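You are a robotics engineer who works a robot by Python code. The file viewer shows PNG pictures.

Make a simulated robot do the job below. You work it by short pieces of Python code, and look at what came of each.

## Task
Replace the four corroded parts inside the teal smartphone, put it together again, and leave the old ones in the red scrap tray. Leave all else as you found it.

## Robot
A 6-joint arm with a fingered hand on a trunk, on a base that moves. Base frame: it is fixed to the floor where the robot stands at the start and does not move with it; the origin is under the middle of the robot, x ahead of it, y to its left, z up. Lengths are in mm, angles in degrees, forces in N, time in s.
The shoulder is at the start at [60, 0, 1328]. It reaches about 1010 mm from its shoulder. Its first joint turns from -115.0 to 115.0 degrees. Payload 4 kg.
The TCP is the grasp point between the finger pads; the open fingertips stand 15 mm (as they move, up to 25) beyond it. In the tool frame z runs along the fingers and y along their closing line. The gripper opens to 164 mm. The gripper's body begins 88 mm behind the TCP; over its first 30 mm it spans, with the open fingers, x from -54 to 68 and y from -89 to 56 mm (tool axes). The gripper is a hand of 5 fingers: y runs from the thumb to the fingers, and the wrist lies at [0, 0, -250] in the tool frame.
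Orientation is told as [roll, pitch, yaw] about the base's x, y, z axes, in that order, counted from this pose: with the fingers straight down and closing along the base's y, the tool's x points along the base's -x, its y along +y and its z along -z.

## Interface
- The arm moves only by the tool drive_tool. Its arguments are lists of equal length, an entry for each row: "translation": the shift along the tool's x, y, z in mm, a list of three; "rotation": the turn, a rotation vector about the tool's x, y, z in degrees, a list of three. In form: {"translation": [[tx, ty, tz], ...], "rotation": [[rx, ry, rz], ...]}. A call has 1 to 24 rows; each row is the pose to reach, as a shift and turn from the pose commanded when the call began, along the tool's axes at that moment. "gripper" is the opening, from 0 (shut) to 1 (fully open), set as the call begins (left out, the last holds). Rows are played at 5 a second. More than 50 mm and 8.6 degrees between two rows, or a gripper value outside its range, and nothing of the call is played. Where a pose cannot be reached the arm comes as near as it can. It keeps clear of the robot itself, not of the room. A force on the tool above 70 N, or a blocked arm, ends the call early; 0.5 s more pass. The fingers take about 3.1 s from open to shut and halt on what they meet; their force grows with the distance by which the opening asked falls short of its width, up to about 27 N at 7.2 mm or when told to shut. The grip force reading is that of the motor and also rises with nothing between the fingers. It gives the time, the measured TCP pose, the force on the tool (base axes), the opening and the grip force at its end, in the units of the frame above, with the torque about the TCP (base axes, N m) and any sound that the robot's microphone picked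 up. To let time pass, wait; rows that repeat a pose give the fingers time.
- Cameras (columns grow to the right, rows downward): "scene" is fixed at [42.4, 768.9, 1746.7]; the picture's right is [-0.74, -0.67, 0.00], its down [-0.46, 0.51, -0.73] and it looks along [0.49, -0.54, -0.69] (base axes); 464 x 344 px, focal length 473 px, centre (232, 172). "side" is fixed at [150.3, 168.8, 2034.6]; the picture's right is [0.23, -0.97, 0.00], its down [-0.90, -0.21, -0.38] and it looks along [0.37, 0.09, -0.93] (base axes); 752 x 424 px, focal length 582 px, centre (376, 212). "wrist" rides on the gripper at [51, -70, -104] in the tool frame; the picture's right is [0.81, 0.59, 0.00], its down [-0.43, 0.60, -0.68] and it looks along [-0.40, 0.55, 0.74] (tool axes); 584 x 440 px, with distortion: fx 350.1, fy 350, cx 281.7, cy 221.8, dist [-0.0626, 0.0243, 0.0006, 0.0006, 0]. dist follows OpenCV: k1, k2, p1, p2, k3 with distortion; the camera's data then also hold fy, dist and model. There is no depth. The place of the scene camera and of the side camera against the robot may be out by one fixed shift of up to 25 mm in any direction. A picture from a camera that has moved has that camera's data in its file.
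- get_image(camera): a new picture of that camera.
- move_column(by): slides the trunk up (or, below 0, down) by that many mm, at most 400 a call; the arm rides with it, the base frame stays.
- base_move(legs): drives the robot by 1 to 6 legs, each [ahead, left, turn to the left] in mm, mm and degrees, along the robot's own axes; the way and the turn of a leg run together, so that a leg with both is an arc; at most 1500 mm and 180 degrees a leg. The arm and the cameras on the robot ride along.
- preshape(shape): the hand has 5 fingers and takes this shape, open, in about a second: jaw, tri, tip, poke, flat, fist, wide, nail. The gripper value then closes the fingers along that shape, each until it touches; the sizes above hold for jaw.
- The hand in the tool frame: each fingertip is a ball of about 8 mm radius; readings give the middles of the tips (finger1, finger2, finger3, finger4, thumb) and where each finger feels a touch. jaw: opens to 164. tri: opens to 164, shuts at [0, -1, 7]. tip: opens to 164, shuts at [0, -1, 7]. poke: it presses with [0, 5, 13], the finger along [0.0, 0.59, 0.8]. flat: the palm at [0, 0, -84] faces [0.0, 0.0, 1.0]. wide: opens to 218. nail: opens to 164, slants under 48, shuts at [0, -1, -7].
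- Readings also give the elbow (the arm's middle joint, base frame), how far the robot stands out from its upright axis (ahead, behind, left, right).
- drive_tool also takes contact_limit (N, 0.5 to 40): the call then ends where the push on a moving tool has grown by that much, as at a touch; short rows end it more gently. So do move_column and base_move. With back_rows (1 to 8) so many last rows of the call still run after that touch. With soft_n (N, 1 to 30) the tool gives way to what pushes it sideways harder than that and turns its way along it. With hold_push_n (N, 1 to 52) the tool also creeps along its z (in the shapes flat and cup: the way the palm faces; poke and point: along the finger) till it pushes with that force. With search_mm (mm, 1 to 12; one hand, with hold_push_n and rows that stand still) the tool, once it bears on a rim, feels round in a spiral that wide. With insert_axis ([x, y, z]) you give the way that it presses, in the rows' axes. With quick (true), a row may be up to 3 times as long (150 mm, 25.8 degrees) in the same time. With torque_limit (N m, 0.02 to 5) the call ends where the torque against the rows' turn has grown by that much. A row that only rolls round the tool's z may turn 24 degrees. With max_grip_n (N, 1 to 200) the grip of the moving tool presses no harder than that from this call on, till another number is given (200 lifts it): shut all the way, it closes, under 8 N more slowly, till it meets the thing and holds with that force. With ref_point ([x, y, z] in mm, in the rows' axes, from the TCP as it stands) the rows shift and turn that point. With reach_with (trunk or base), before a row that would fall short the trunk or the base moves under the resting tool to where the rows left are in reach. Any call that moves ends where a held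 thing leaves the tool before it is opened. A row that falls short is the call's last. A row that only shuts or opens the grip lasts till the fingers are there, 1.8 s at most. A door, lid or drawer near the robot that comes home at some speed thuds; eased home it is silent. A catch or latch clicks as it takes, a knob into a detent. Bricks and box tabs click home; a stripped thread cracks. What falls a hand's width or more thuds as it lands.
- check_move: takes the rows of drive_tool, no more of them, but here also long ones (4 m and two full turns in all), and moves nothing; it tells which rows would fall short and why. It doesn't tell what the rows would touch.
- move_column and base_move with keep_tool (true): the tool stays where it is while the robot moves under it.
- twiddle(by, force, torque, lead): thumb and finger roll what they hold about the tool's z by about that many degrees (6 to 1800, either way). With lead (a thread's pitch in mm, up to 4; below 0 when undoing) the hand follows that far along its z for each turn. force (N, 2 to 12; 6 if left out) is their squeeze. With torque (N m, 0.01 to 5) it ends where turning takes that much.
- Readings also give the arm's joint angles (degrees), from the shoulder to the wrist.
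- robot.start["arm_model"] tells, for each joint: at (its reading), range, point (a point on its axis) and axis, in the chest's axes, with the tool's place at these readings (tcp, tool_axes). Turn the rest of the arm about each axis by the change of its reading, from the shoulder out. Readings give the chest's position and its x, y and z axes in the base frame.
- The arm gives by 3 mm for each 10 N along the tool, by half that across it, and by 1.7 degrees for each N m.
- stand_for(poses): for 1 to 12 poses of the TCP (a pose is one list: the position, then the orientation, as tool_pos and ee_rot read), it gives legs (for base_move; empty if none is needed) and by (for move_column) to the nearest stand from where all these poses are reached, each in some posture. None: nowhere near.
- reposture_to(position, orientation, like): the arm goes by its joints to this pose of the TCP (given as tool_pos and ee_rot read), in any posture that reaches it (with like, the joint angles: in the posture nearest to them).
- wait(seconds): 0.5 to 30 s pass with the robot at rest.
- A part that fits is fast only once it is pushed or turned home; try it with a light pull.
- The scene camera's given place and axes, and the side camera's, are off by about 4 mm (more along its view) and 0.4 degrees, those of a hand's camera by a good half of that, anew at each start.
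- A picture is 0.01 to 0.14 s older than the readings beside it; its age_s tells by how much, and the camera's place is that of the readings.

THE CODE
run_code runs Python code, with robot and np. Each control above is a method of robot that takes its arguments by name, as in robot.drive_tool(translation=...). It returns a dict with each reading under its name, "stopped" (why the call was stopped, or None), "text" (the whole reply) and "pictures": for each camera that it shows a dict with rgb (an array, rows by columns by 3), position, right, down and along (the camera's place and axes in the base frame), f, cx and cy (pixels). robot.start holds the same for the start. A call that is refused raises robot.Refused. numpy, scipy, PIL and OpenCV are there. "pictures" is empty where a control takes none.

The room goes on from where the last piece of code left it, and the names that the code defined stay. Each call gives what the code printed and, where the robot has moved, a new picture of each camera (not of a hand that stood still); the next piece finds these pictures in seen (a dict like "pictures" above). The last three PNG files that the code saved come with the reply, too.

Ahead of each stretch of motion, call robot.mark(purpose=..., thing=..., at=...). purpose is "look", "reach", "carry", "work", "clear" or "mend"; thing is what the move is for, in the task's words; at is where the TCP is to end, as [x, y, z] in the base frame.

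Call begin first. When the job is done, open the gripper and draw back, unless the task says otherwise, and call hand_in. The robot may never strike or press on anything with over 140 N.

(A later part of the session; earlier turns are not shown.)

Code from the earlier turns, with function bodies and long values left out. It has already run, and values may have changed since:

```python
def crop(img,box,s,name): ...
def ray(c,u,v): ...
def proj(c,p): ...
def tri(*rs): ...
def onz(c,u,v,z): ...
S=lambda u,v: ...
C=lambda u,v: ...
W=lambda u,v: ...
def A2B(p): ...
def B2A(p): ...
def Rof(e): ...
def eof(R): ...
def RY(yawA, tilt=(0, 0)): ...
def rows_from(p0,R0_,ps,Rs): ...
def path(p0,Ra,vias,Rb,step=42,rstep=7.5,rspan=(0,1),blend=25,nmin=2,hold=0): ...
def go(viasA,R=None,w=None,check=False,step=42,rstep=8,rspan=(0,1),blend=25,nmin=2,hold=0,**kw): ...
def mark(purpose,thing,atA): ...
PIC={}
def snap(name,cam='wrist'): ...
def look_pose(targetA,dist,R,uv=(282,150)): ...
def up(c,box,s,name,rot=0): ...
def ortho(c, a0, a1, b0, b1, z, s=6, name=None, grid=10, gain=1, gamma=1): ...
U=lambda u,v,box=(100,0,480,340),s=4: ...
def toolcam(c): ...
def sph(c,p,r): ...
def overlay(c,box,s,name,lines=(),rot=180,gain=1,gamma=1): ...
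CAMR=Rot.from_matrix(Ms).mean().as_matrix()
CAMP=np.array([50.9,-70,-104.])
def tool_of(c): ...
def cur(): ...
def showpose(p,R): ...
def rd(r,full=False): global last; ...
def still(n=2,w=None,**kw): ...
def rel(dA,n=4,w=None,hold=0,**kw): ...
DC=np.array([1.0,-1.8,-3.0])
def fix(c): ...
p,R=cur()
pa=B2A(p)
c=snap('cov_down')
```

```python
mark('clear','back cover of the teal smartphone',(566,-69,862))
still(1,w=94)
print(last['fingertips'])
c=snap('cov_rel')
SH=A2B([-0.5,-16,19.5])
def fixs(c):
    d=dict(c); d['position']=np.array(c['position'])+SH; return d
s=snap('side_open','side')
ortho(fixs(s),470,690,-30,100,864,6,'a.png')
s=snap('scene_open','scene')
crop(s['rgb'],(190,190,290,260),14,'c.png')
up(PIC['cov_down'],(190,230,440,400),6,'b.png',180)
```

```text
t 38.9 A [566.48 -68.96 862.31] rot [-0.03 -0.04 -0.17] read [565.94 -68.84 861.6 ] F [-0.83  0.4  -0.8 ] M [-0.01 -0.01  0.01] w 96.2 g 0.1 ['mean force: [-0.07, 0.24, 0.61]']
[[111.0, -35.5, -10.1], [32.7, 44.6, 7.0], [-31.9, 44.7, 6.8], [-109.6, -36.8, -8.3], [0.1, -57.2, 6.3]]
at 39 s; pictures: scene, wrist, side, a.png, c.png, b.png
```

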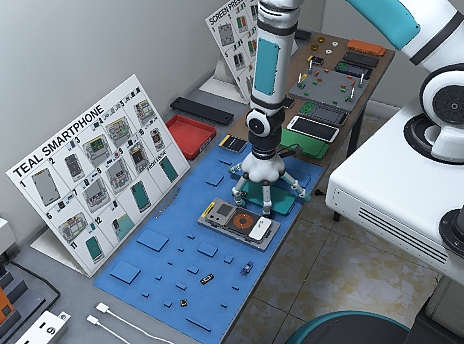

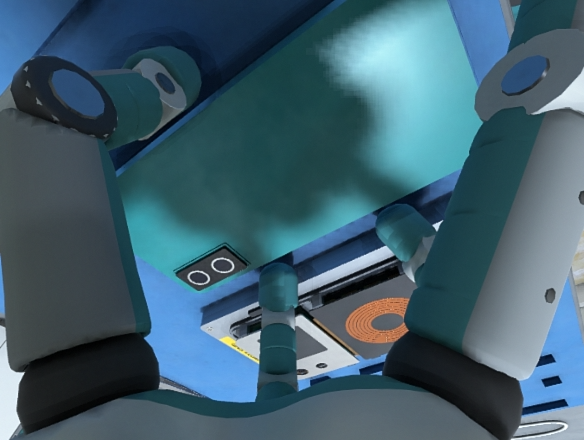

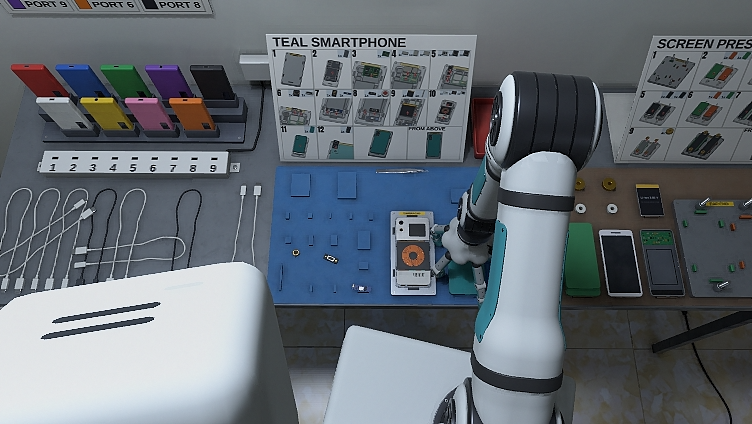

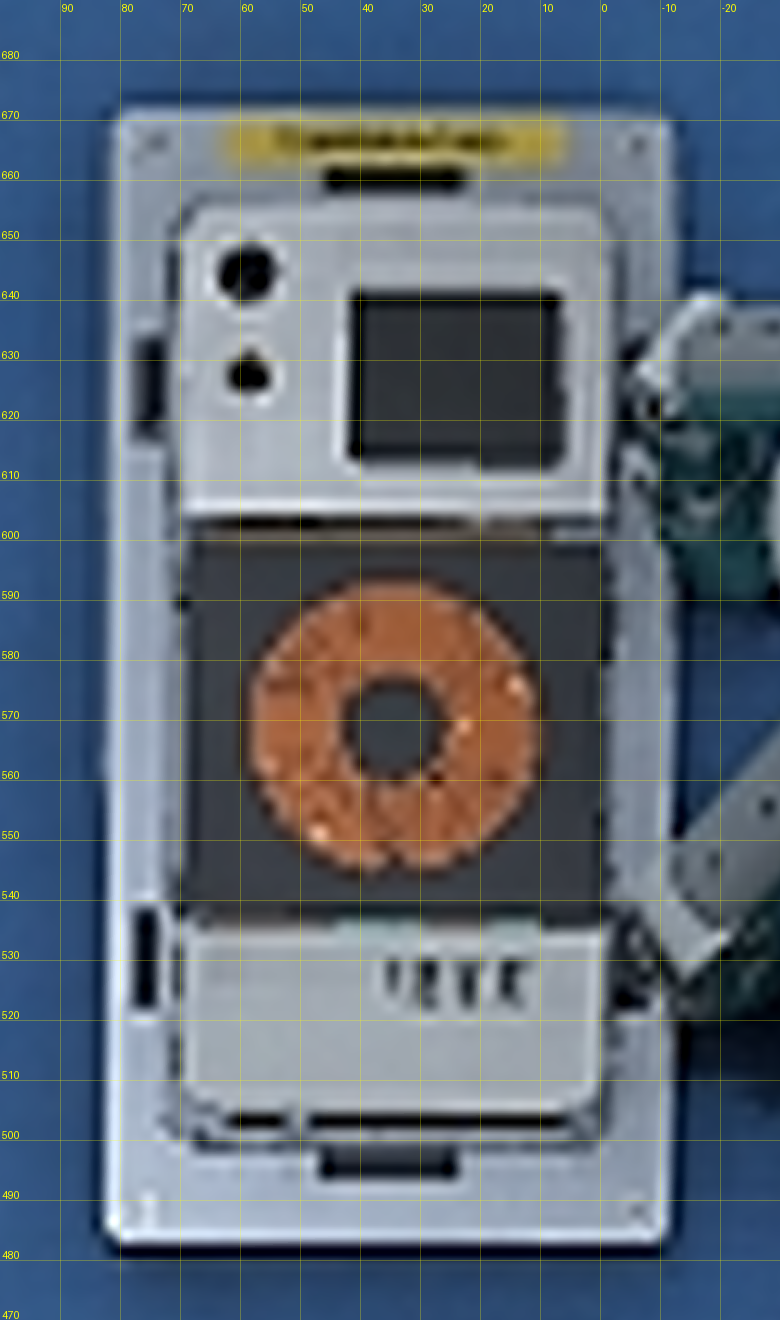

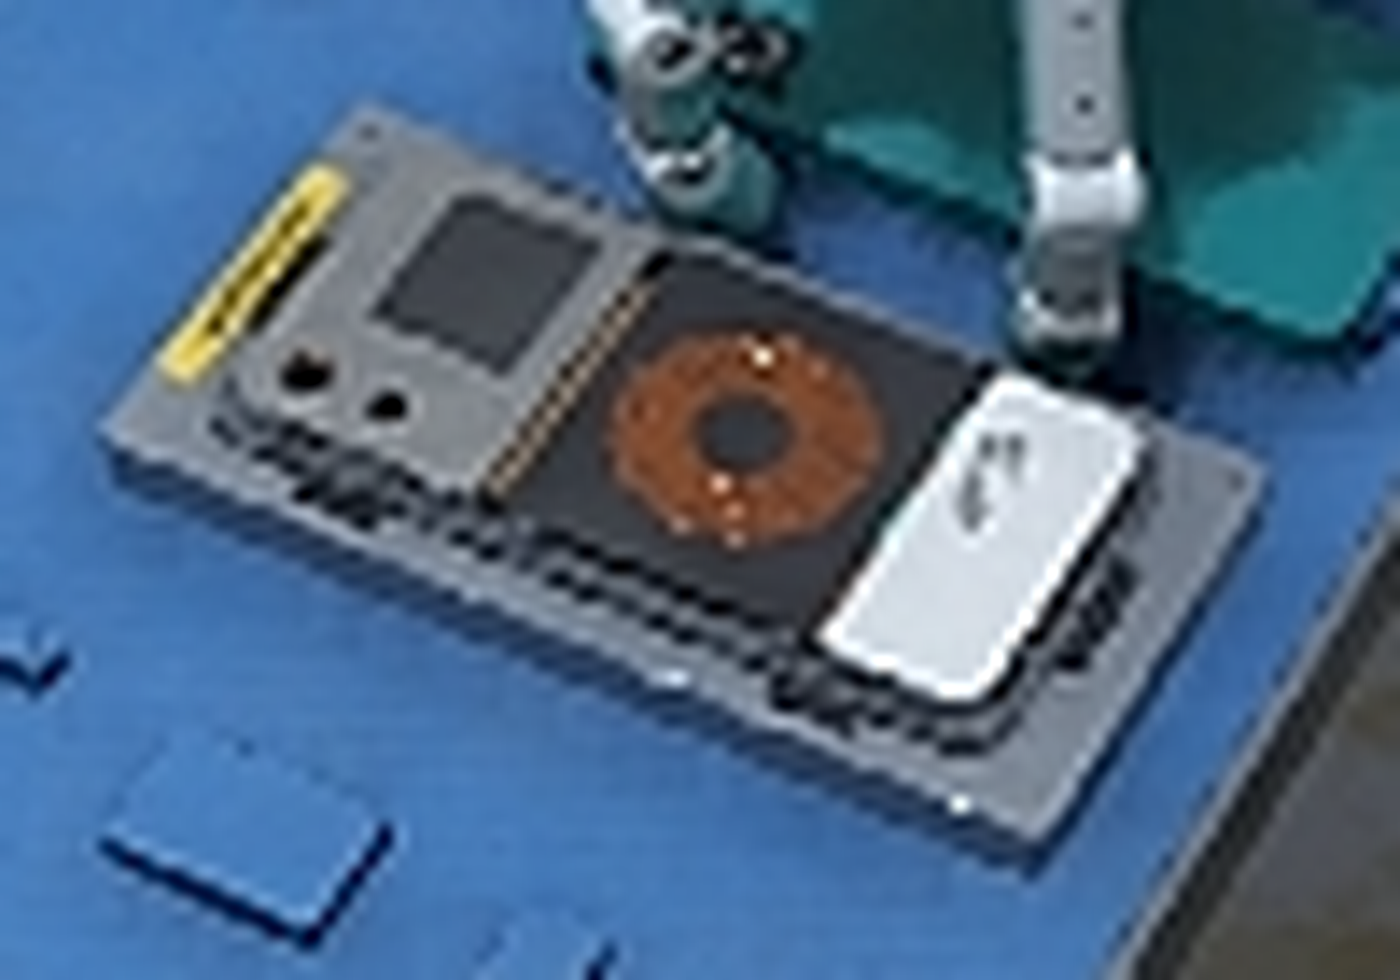

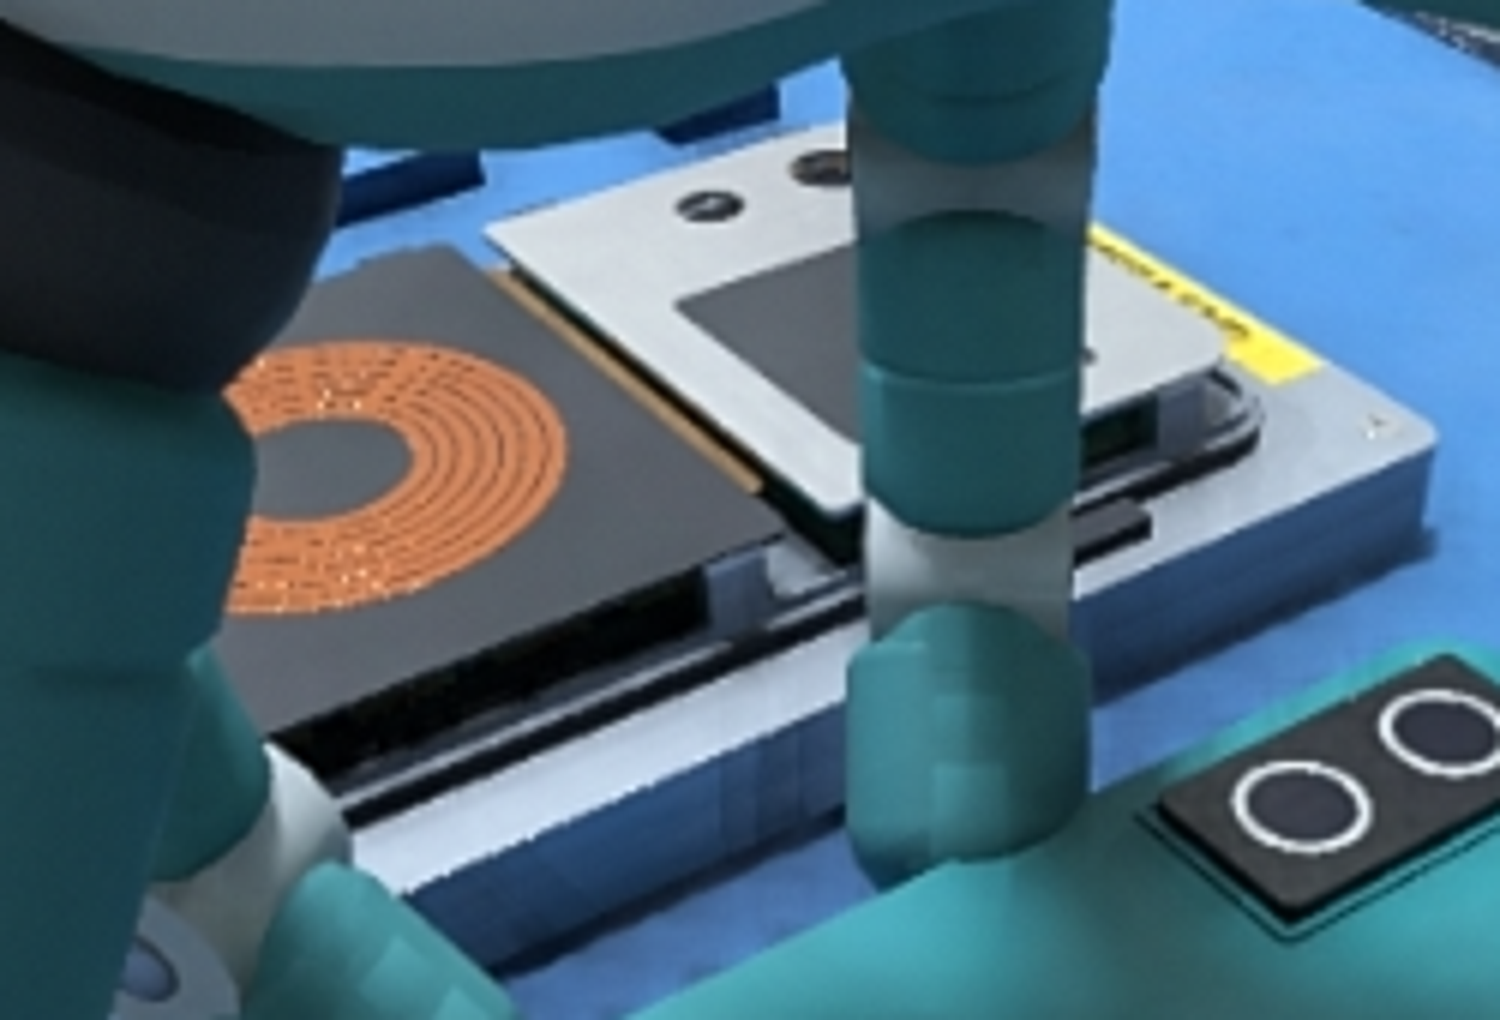

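```python
mark('reach','charging coil plate inside the teal smartphone',(568,40,900))
go([(566,-69,908),(568,40,912),(568,40,900)],RY(0),step=28,blend=22)
c=snap('pl1')
up(c,(100,0,480,340),4,'a.png',180)
ortho(fix(c),480,690,-30,110,865,7,'b.png')
```

```text
t 41.1 A [567.54  38.34 899.16] rot [-0.23  0.18  0.23] read [566.79  38.65 898.4 ] F [ 0.13 -0.34  0.  ] M [-0.   -0.02 -0.02] w 94.6 g 0.0 []
at 41 s; pictures: scene, wrist, side, a.png, b.png
```

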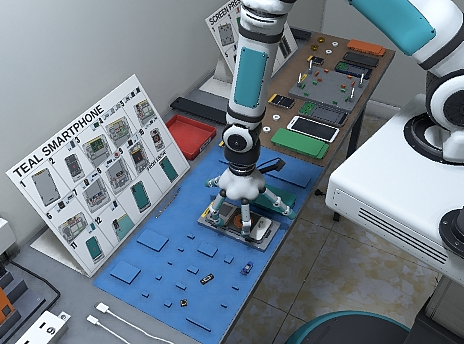

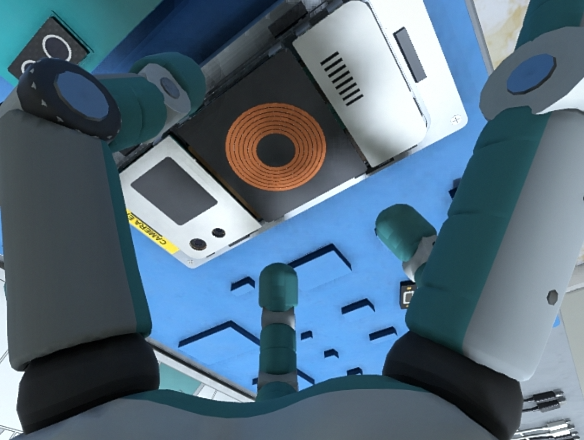

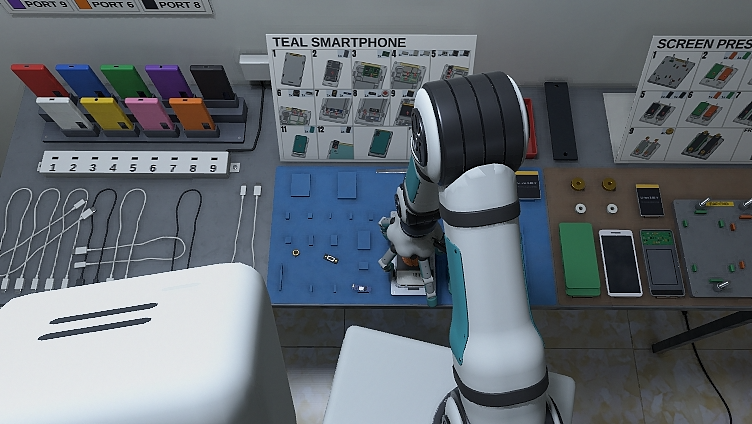

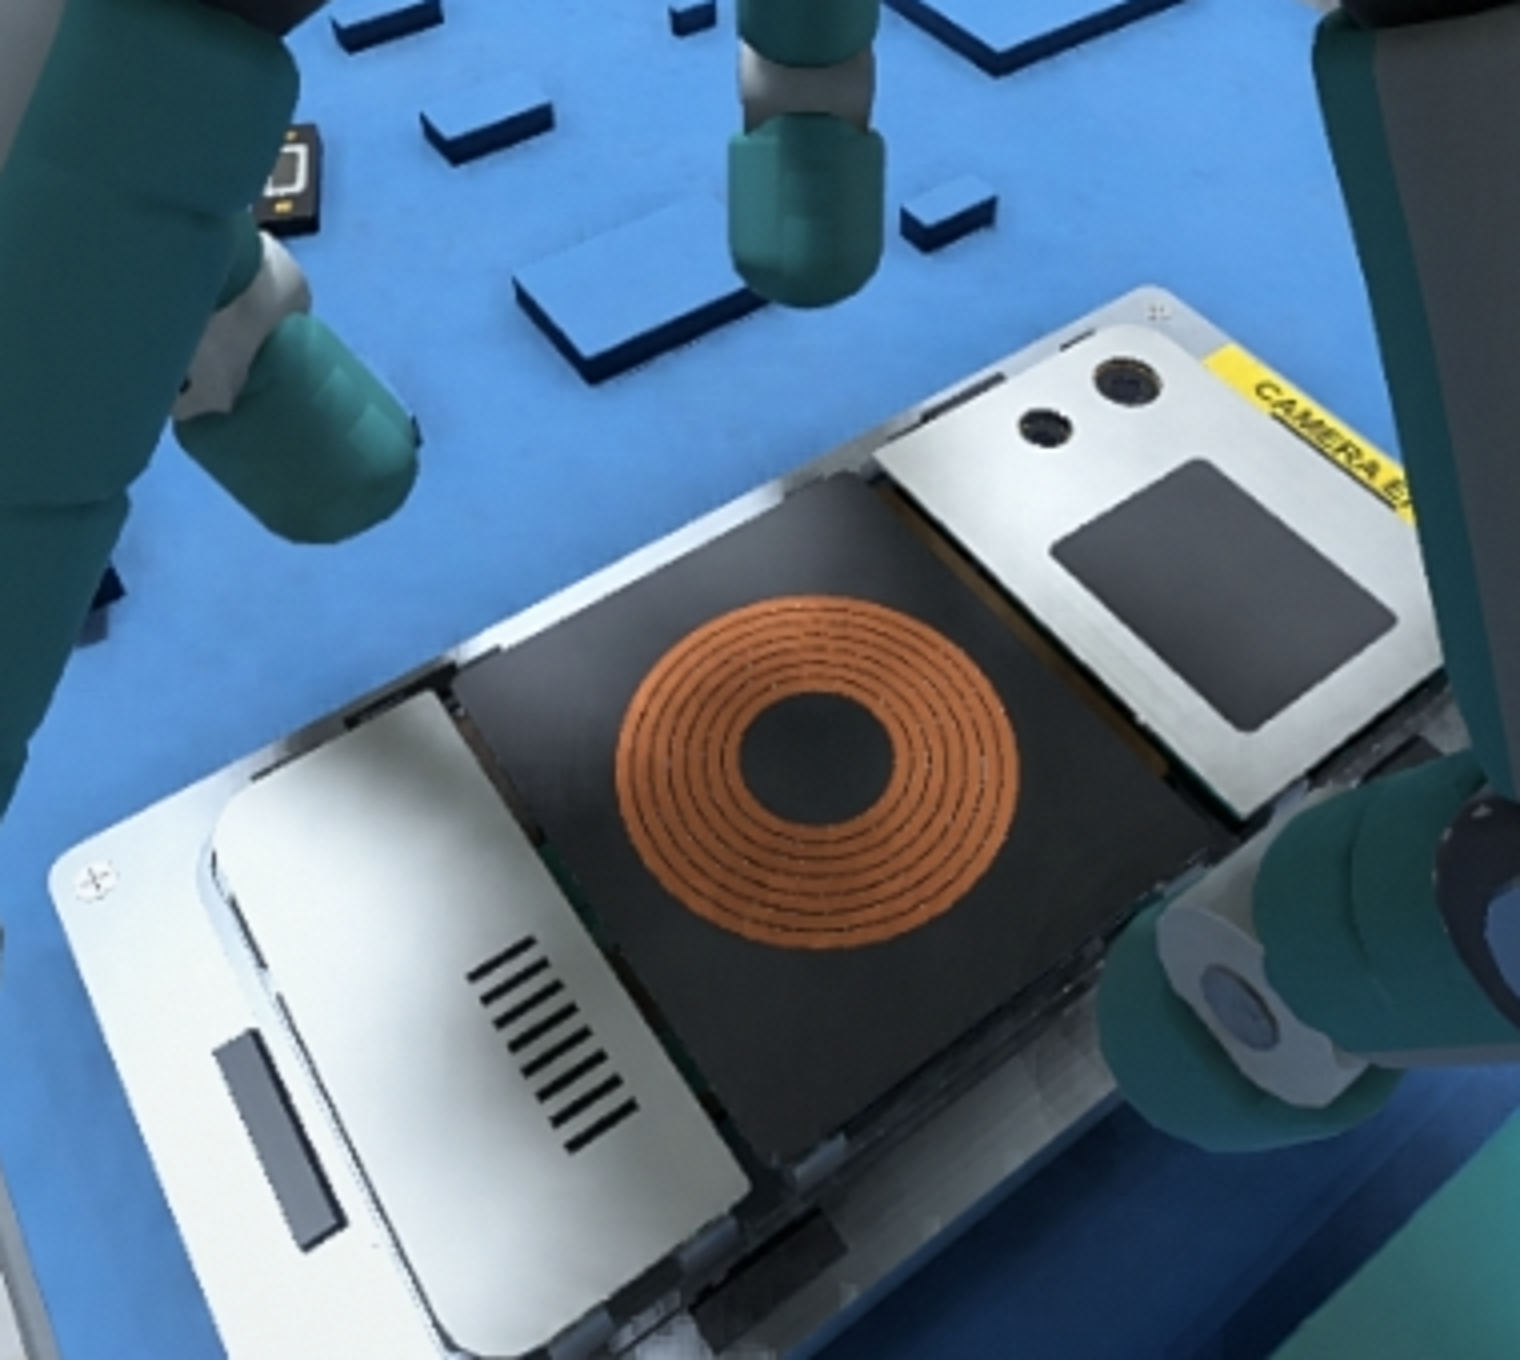

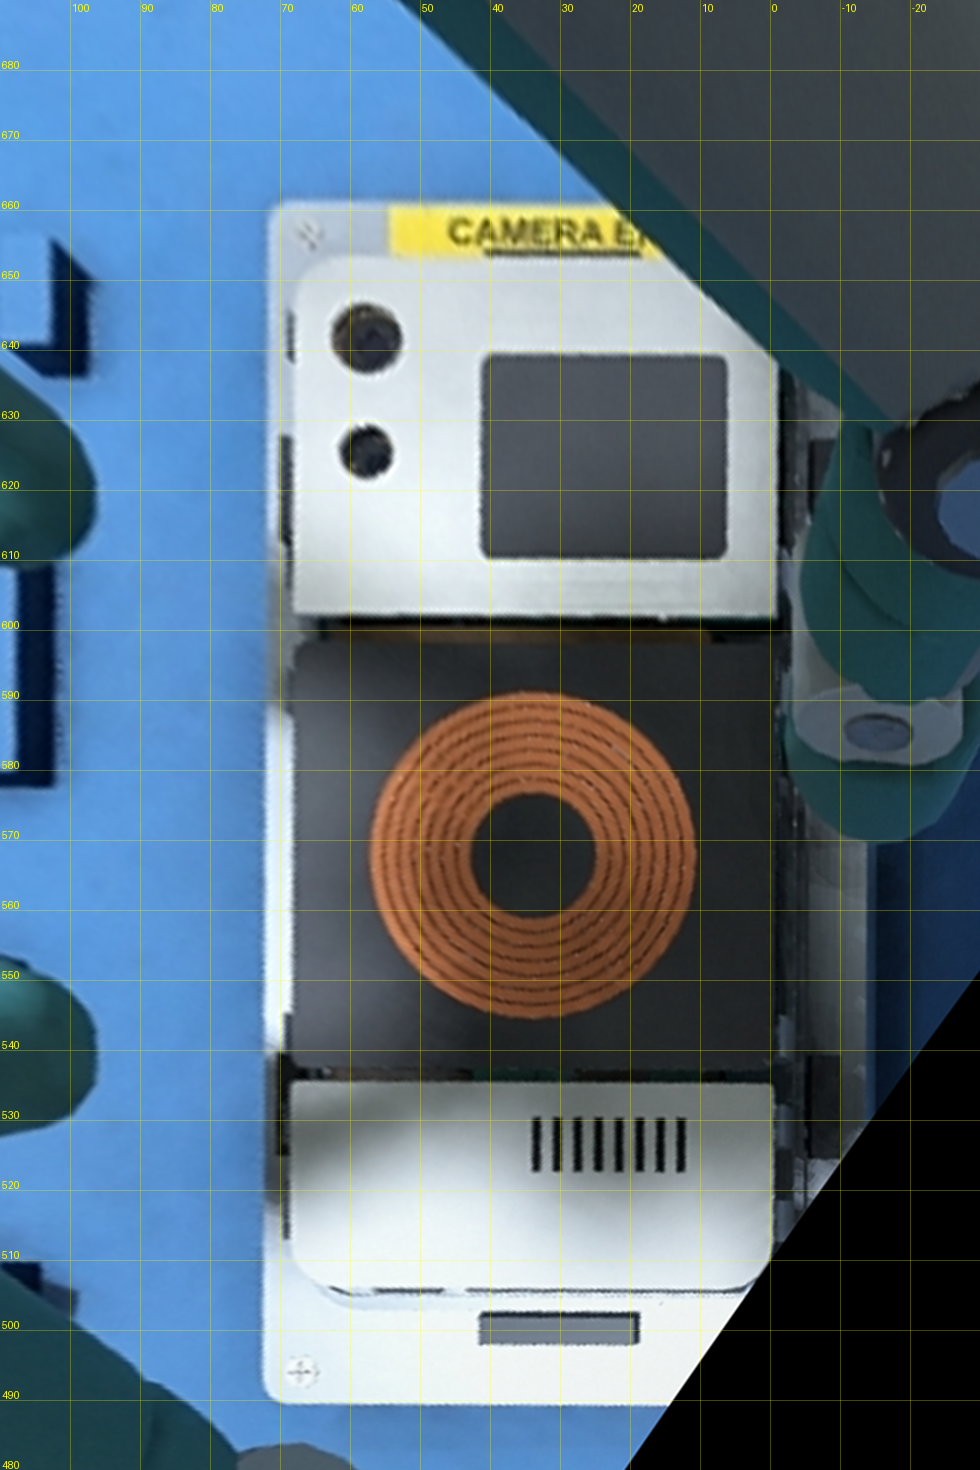

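```python
def upg(c,box,s,name,rot=180,gain=1,gamma=1): overlay(c,box,s,name,(),rot,gain,gamma)
upg(PIC['cov_rel'],(290,262,380,322),16,'a.png',gamma=.6)
upg(PIC['pl1'],(230,0,360,90),11,'b.png',gamma=.55)
upg(PIC['card2'],(150,145,395,250),7,'c.png',gamma=1.5)
```

```text
at 41 s; pictures: a.png, b.png, c.png
```

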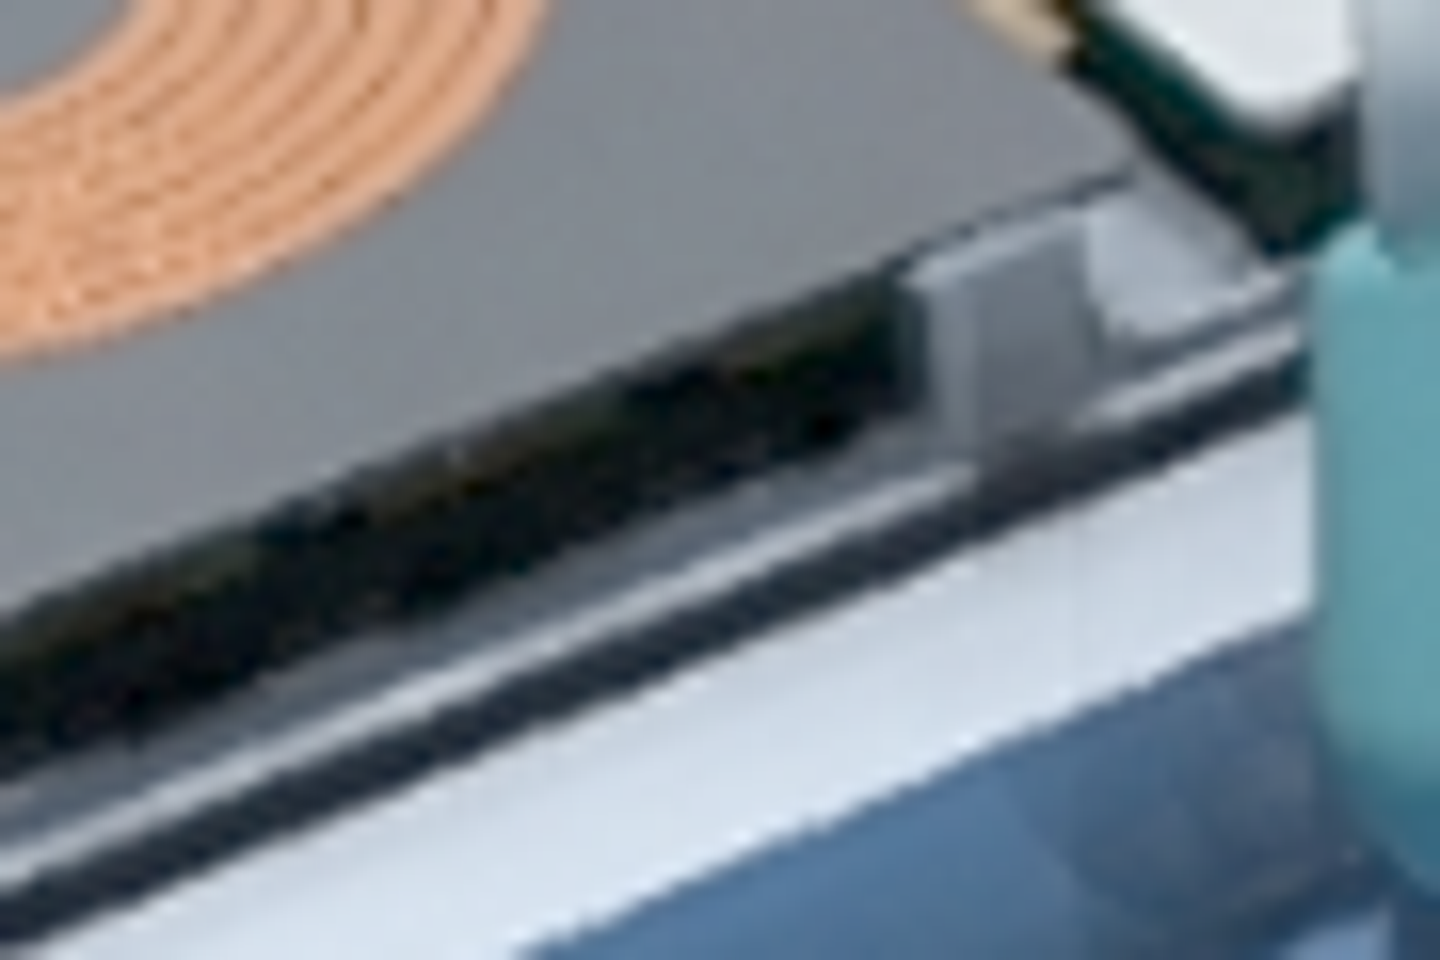

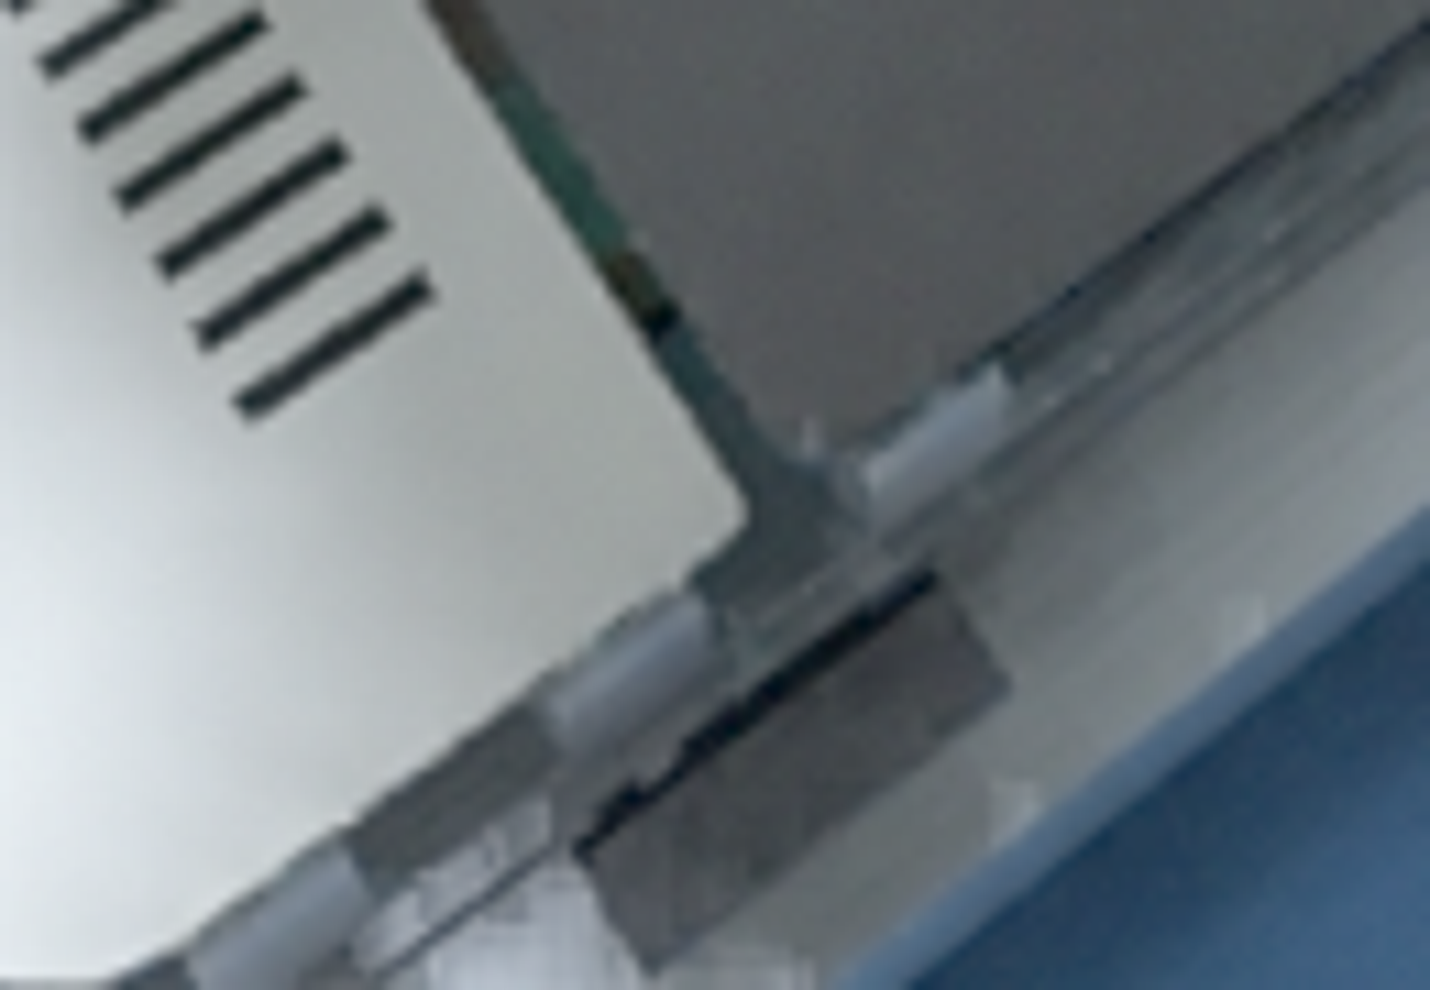

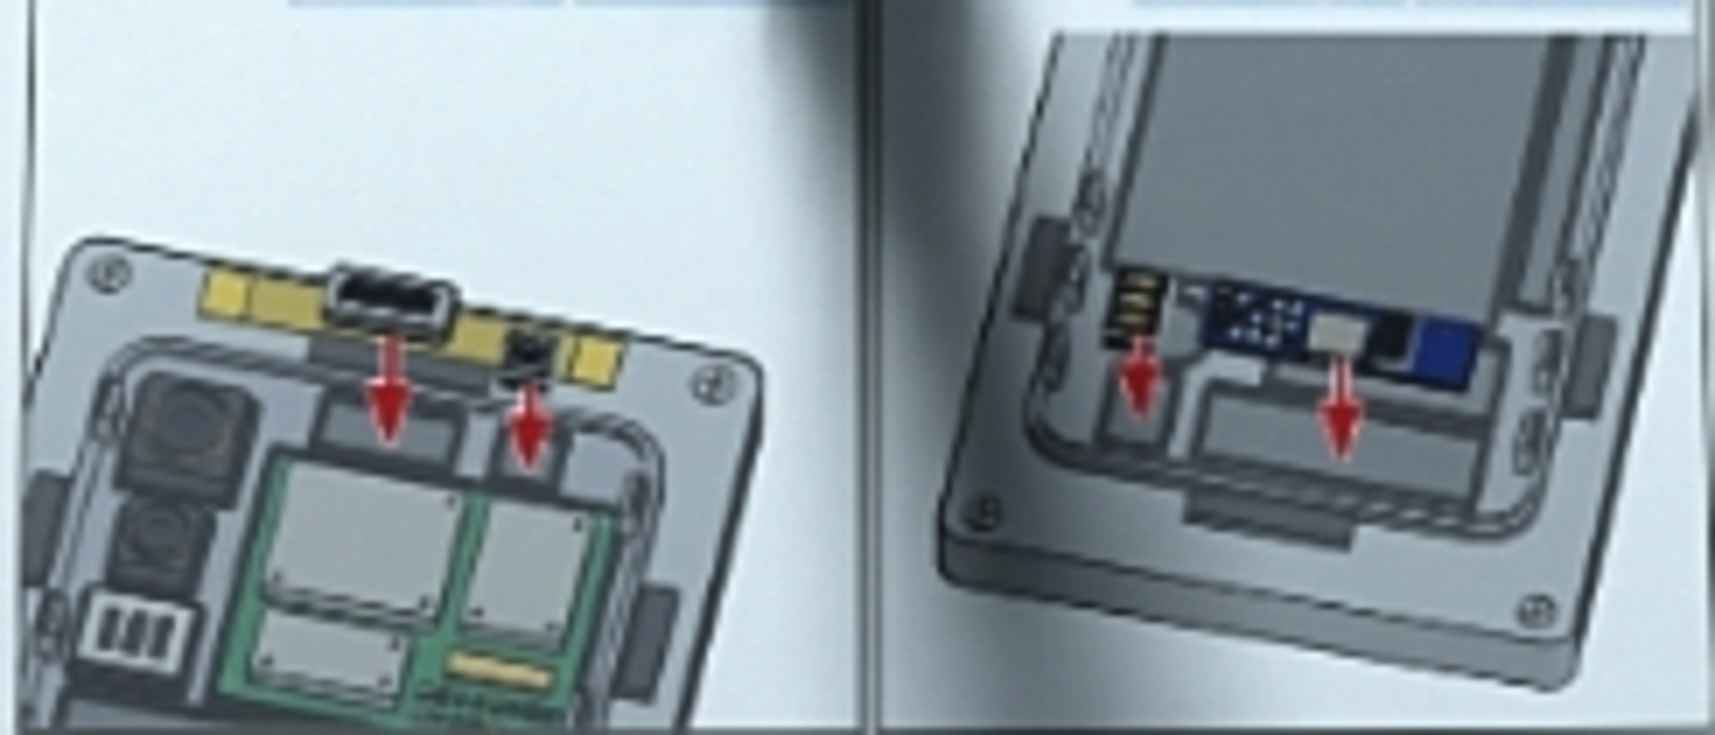

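```python
mark('reach','top plate inside the teal smartphone',(632,34,895))
rd(robot.preshape(shape='nail'))
go([(632,34,895)],RY(-90),w=48,nmin=14)
print(last['fingertips'])
c=snap('pl2')
up(c,(100,0,480,340),4,'a.png',180)
ortho(fix(c),540,690,-30,110,865,8,'b.png')
```

```text
t 42.0 A [567.63  38.36 899.18] rot [-0.22  0.17  0.25] read [566.79  38.65 898.4 ] F [-0.31 -0.44  0.2 ] M [ 0.01 -0.01  0.04] w 156.0 g 0.0 []
t 45.4 A [631.91  35.3  895.59] rot [ -0.01   0.   -89.95] read [632.5   34.93 895.1 ] F [-0.15  0.24  1.  ] M [-0.   -0.02  0.  ] w 48.3 g 0.0 []
[[113.2, -36.1, -10.9], [18.7, 26.3, -7.8], [-19.1, 26.3, -7.3], [-112.1, -35.9, -10.0], [0.2, -31.8, -7.2]]
at 45 s; pictures: scene, wrist, side, a.png, b.png
```

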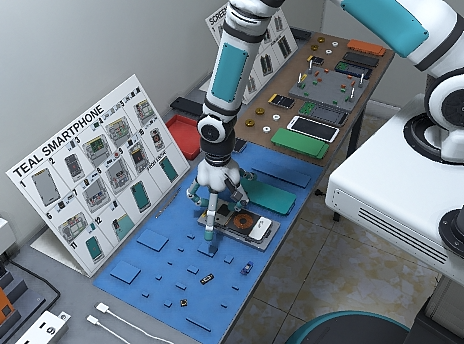

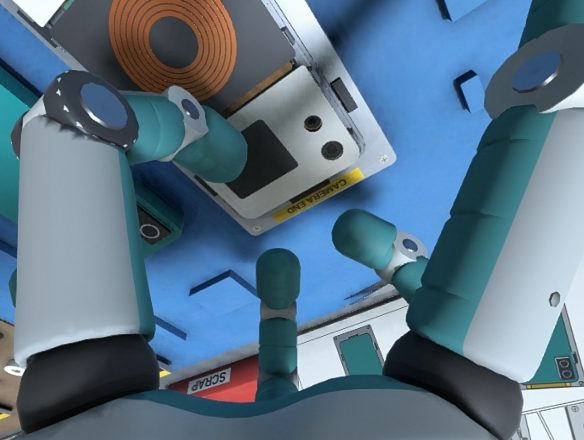

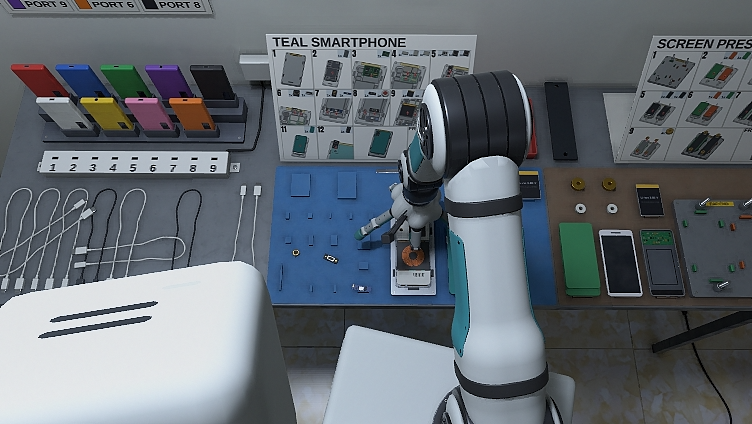

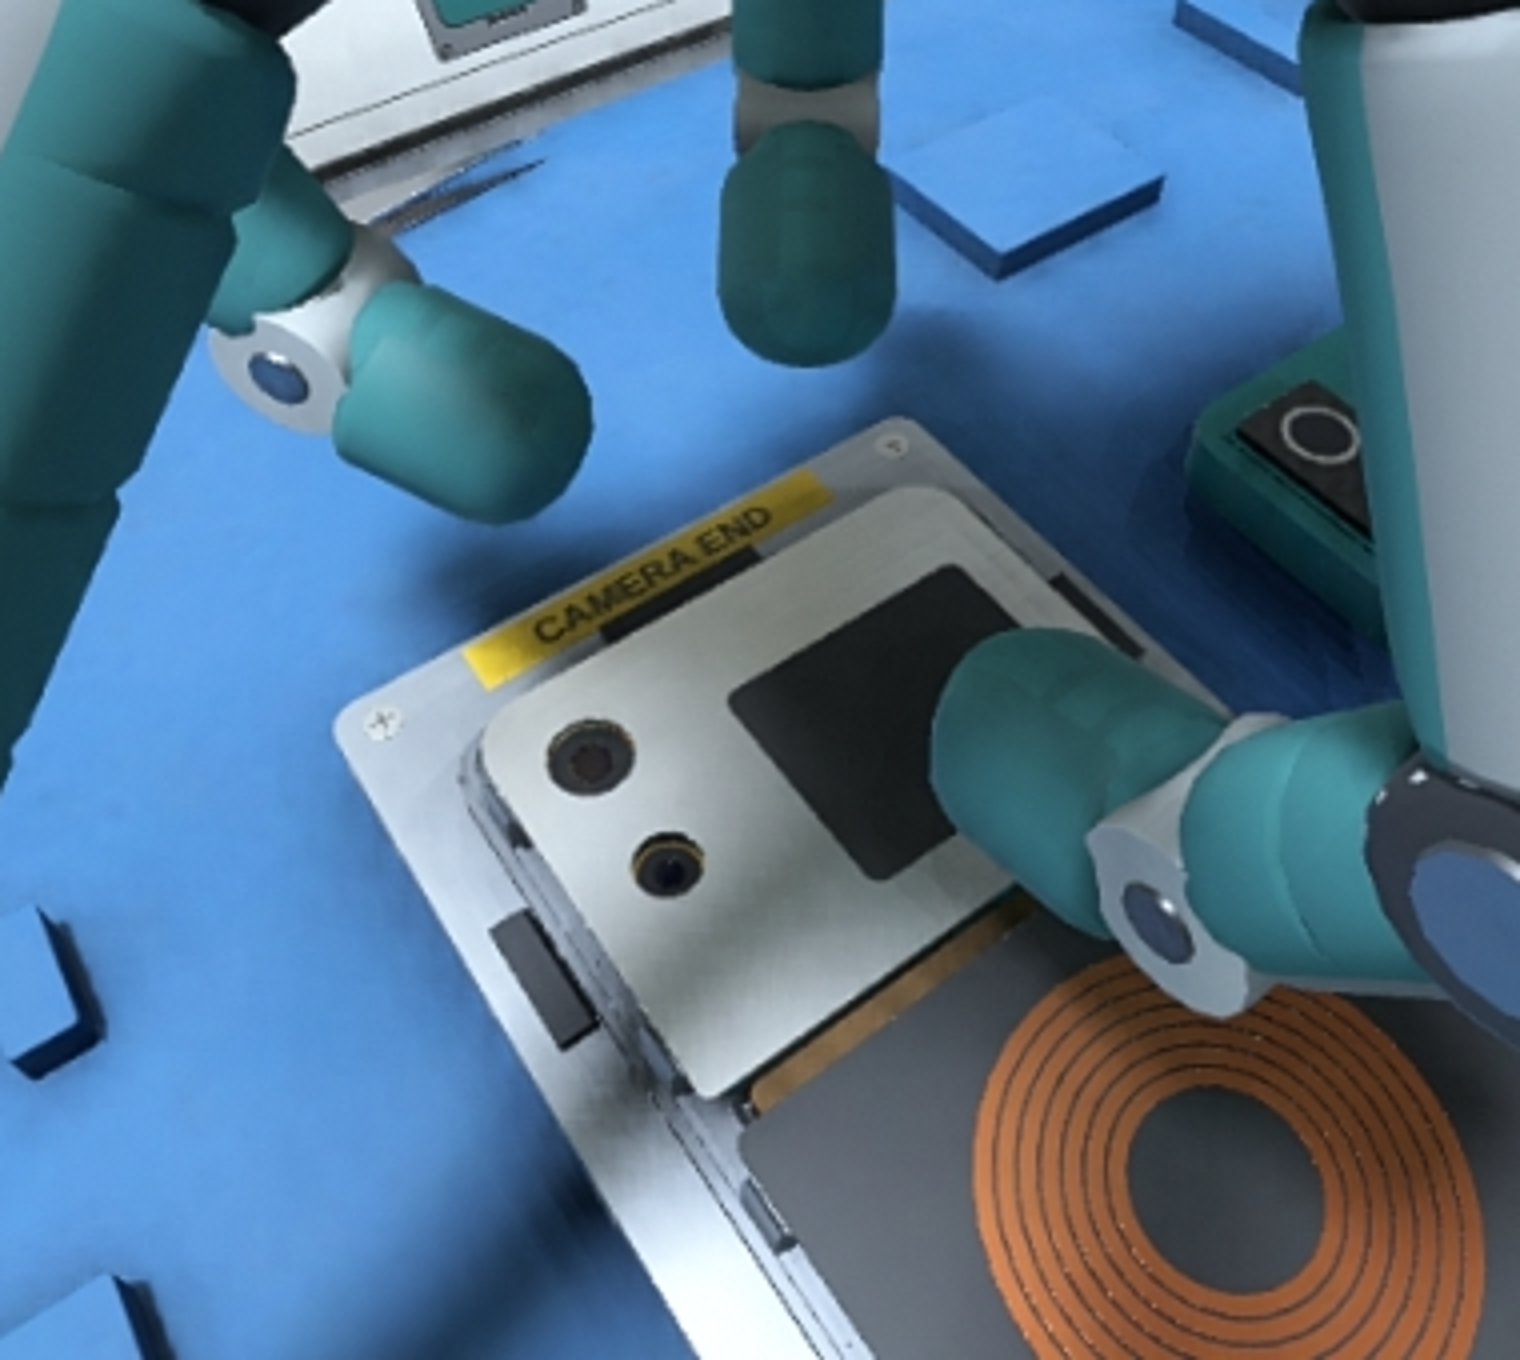

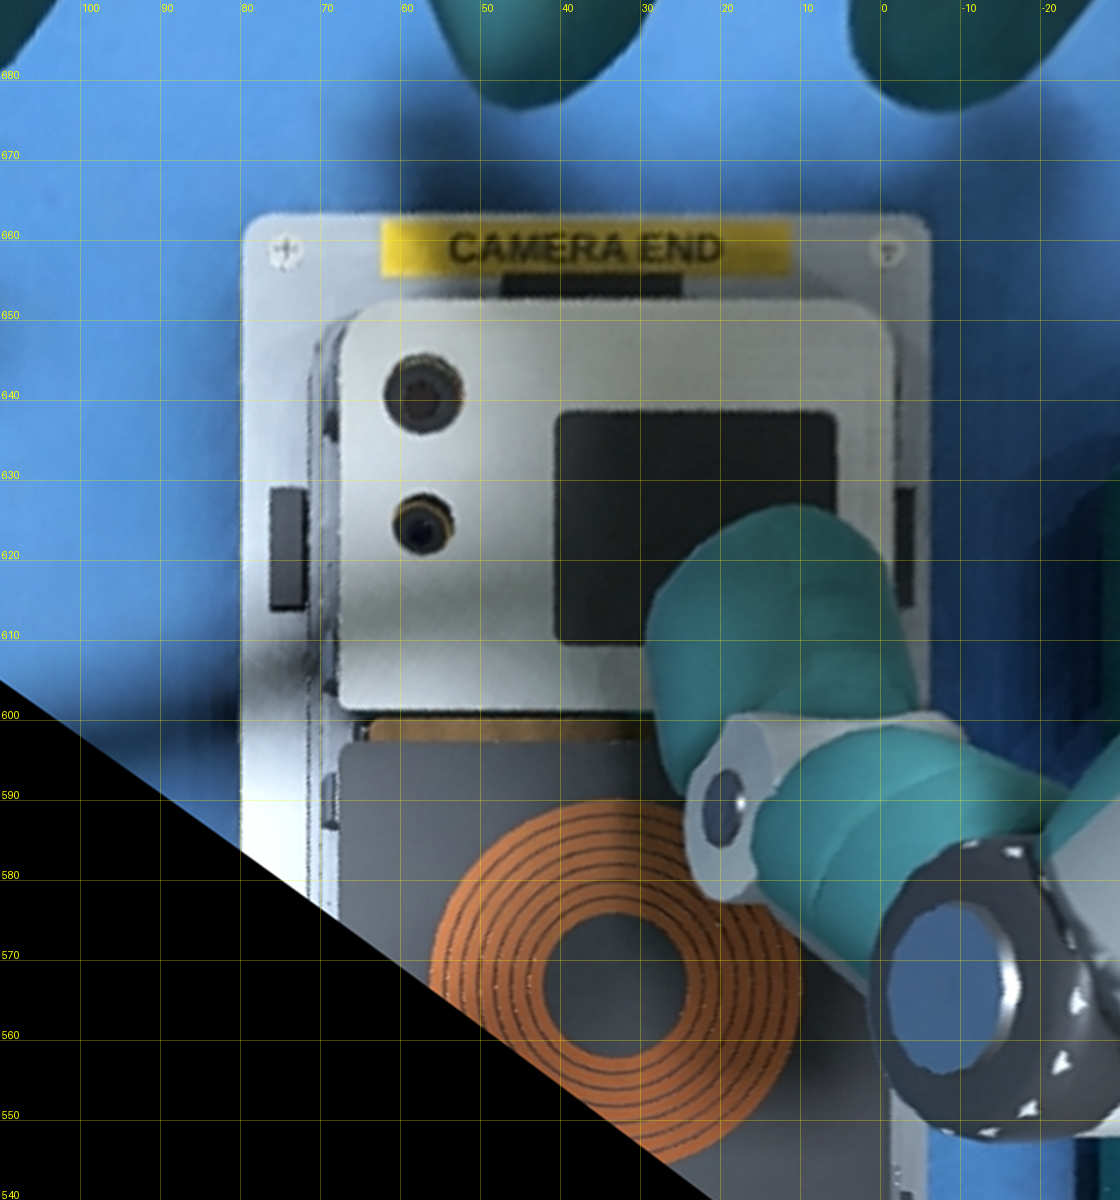

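```python
CAMT=CAMP+DC
def toolcam(c):
    d=dict(c); d.update(position=CAMT,right=CAMR[:,0],down=CAMR[:,1],along=CAMR[:,2]); return d
def hub(c,uv,n,off):
    o,d=ray(toolcam(c),*uv); n=np.array(n,float); t=(off-o@n)/(d@n); return o+t*d
for k,uv in [('pl2',U(1160,922)),('ph1',U(1258,1028)),('cov_lift',U(1143,905)),('cov_pre2',U(1260,1028)),('cov_carry',U(1200,968)),('pl1',U(1240,1005))]:
    c=PIC[k]
    for off in (8,9.5):
        h=hub(c,uv,(1,0,0),off); t=np.array(c['tips'][4]); d=t-h
        print(k,c['width'],h,t,'len',np.hypot(d[1],d[2]).round(1),'slant',np.degrees(np.arctan2(d[1],d[2])).round(1))
c=PIC['pl2'];tc=toolcam(c)
overlay(c,(130,60,440,320),5,'a.png',[sph(tc,np.array(t),8) for t in c['tips']])
```

```text
pl2 48.3 [  8.   -53.24 -18.02] [  0.2 -31.8  -7.2] len 24.0 slant 63.2
pl2 48.3 [  9.5  -53.88 -21.06] [  0.2 -31.8  -7.2] len 26.1 slant 57.9
ph1 99.3 [  8.   -62.09 -17.74] [ -0.7 -58.3   7.3] len 25.3 slant 8.6
ph1 99.3 [  9.5  -62.43 -20.79] [ -0.7 -58.3   7.3] len 28.4 slant 8.4
cov_lift 69.4 [  8.   -51.66 -17.93] [  0.3 -42.2   5.4] len 25.2 slant 22.1
cov_lift 69.4 [  9.5  -52.35 -20.97] [  0.3 -42.2   5.4] len 28.3 slant 21.1
cov_pre2 100.4 [  8.   -62.19 -17.96] [  0.2 -59.1   7.2] len 25.3 slant 7.0
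cov_pre2 100.4 [  9.5  -62.52 -21.  ] [  0.2 -59.1   7.2] len 28.4 slant 6.9
cov_carry 77.7 [  8.   -57.03 -17.63] [ -0.3 -50.8   6.1] len 24.5 slant 14.7
cov_carry 77.7 [  9.5  -57.54 -20.68] [ -0.3 -50.8   6.1] len 27.6 slant 14.1
pl1 94.6 [  8.   -60.41 -18.15] [ -0.2 -55.2   6.2] len 24.9 slant 12.1
pl1 94.6 [  9.5  -60.8  -21.19] [ -0.2 -55.2   6.2] len 28.0 slant 11.6
at 45 s; pictures: a.png
```

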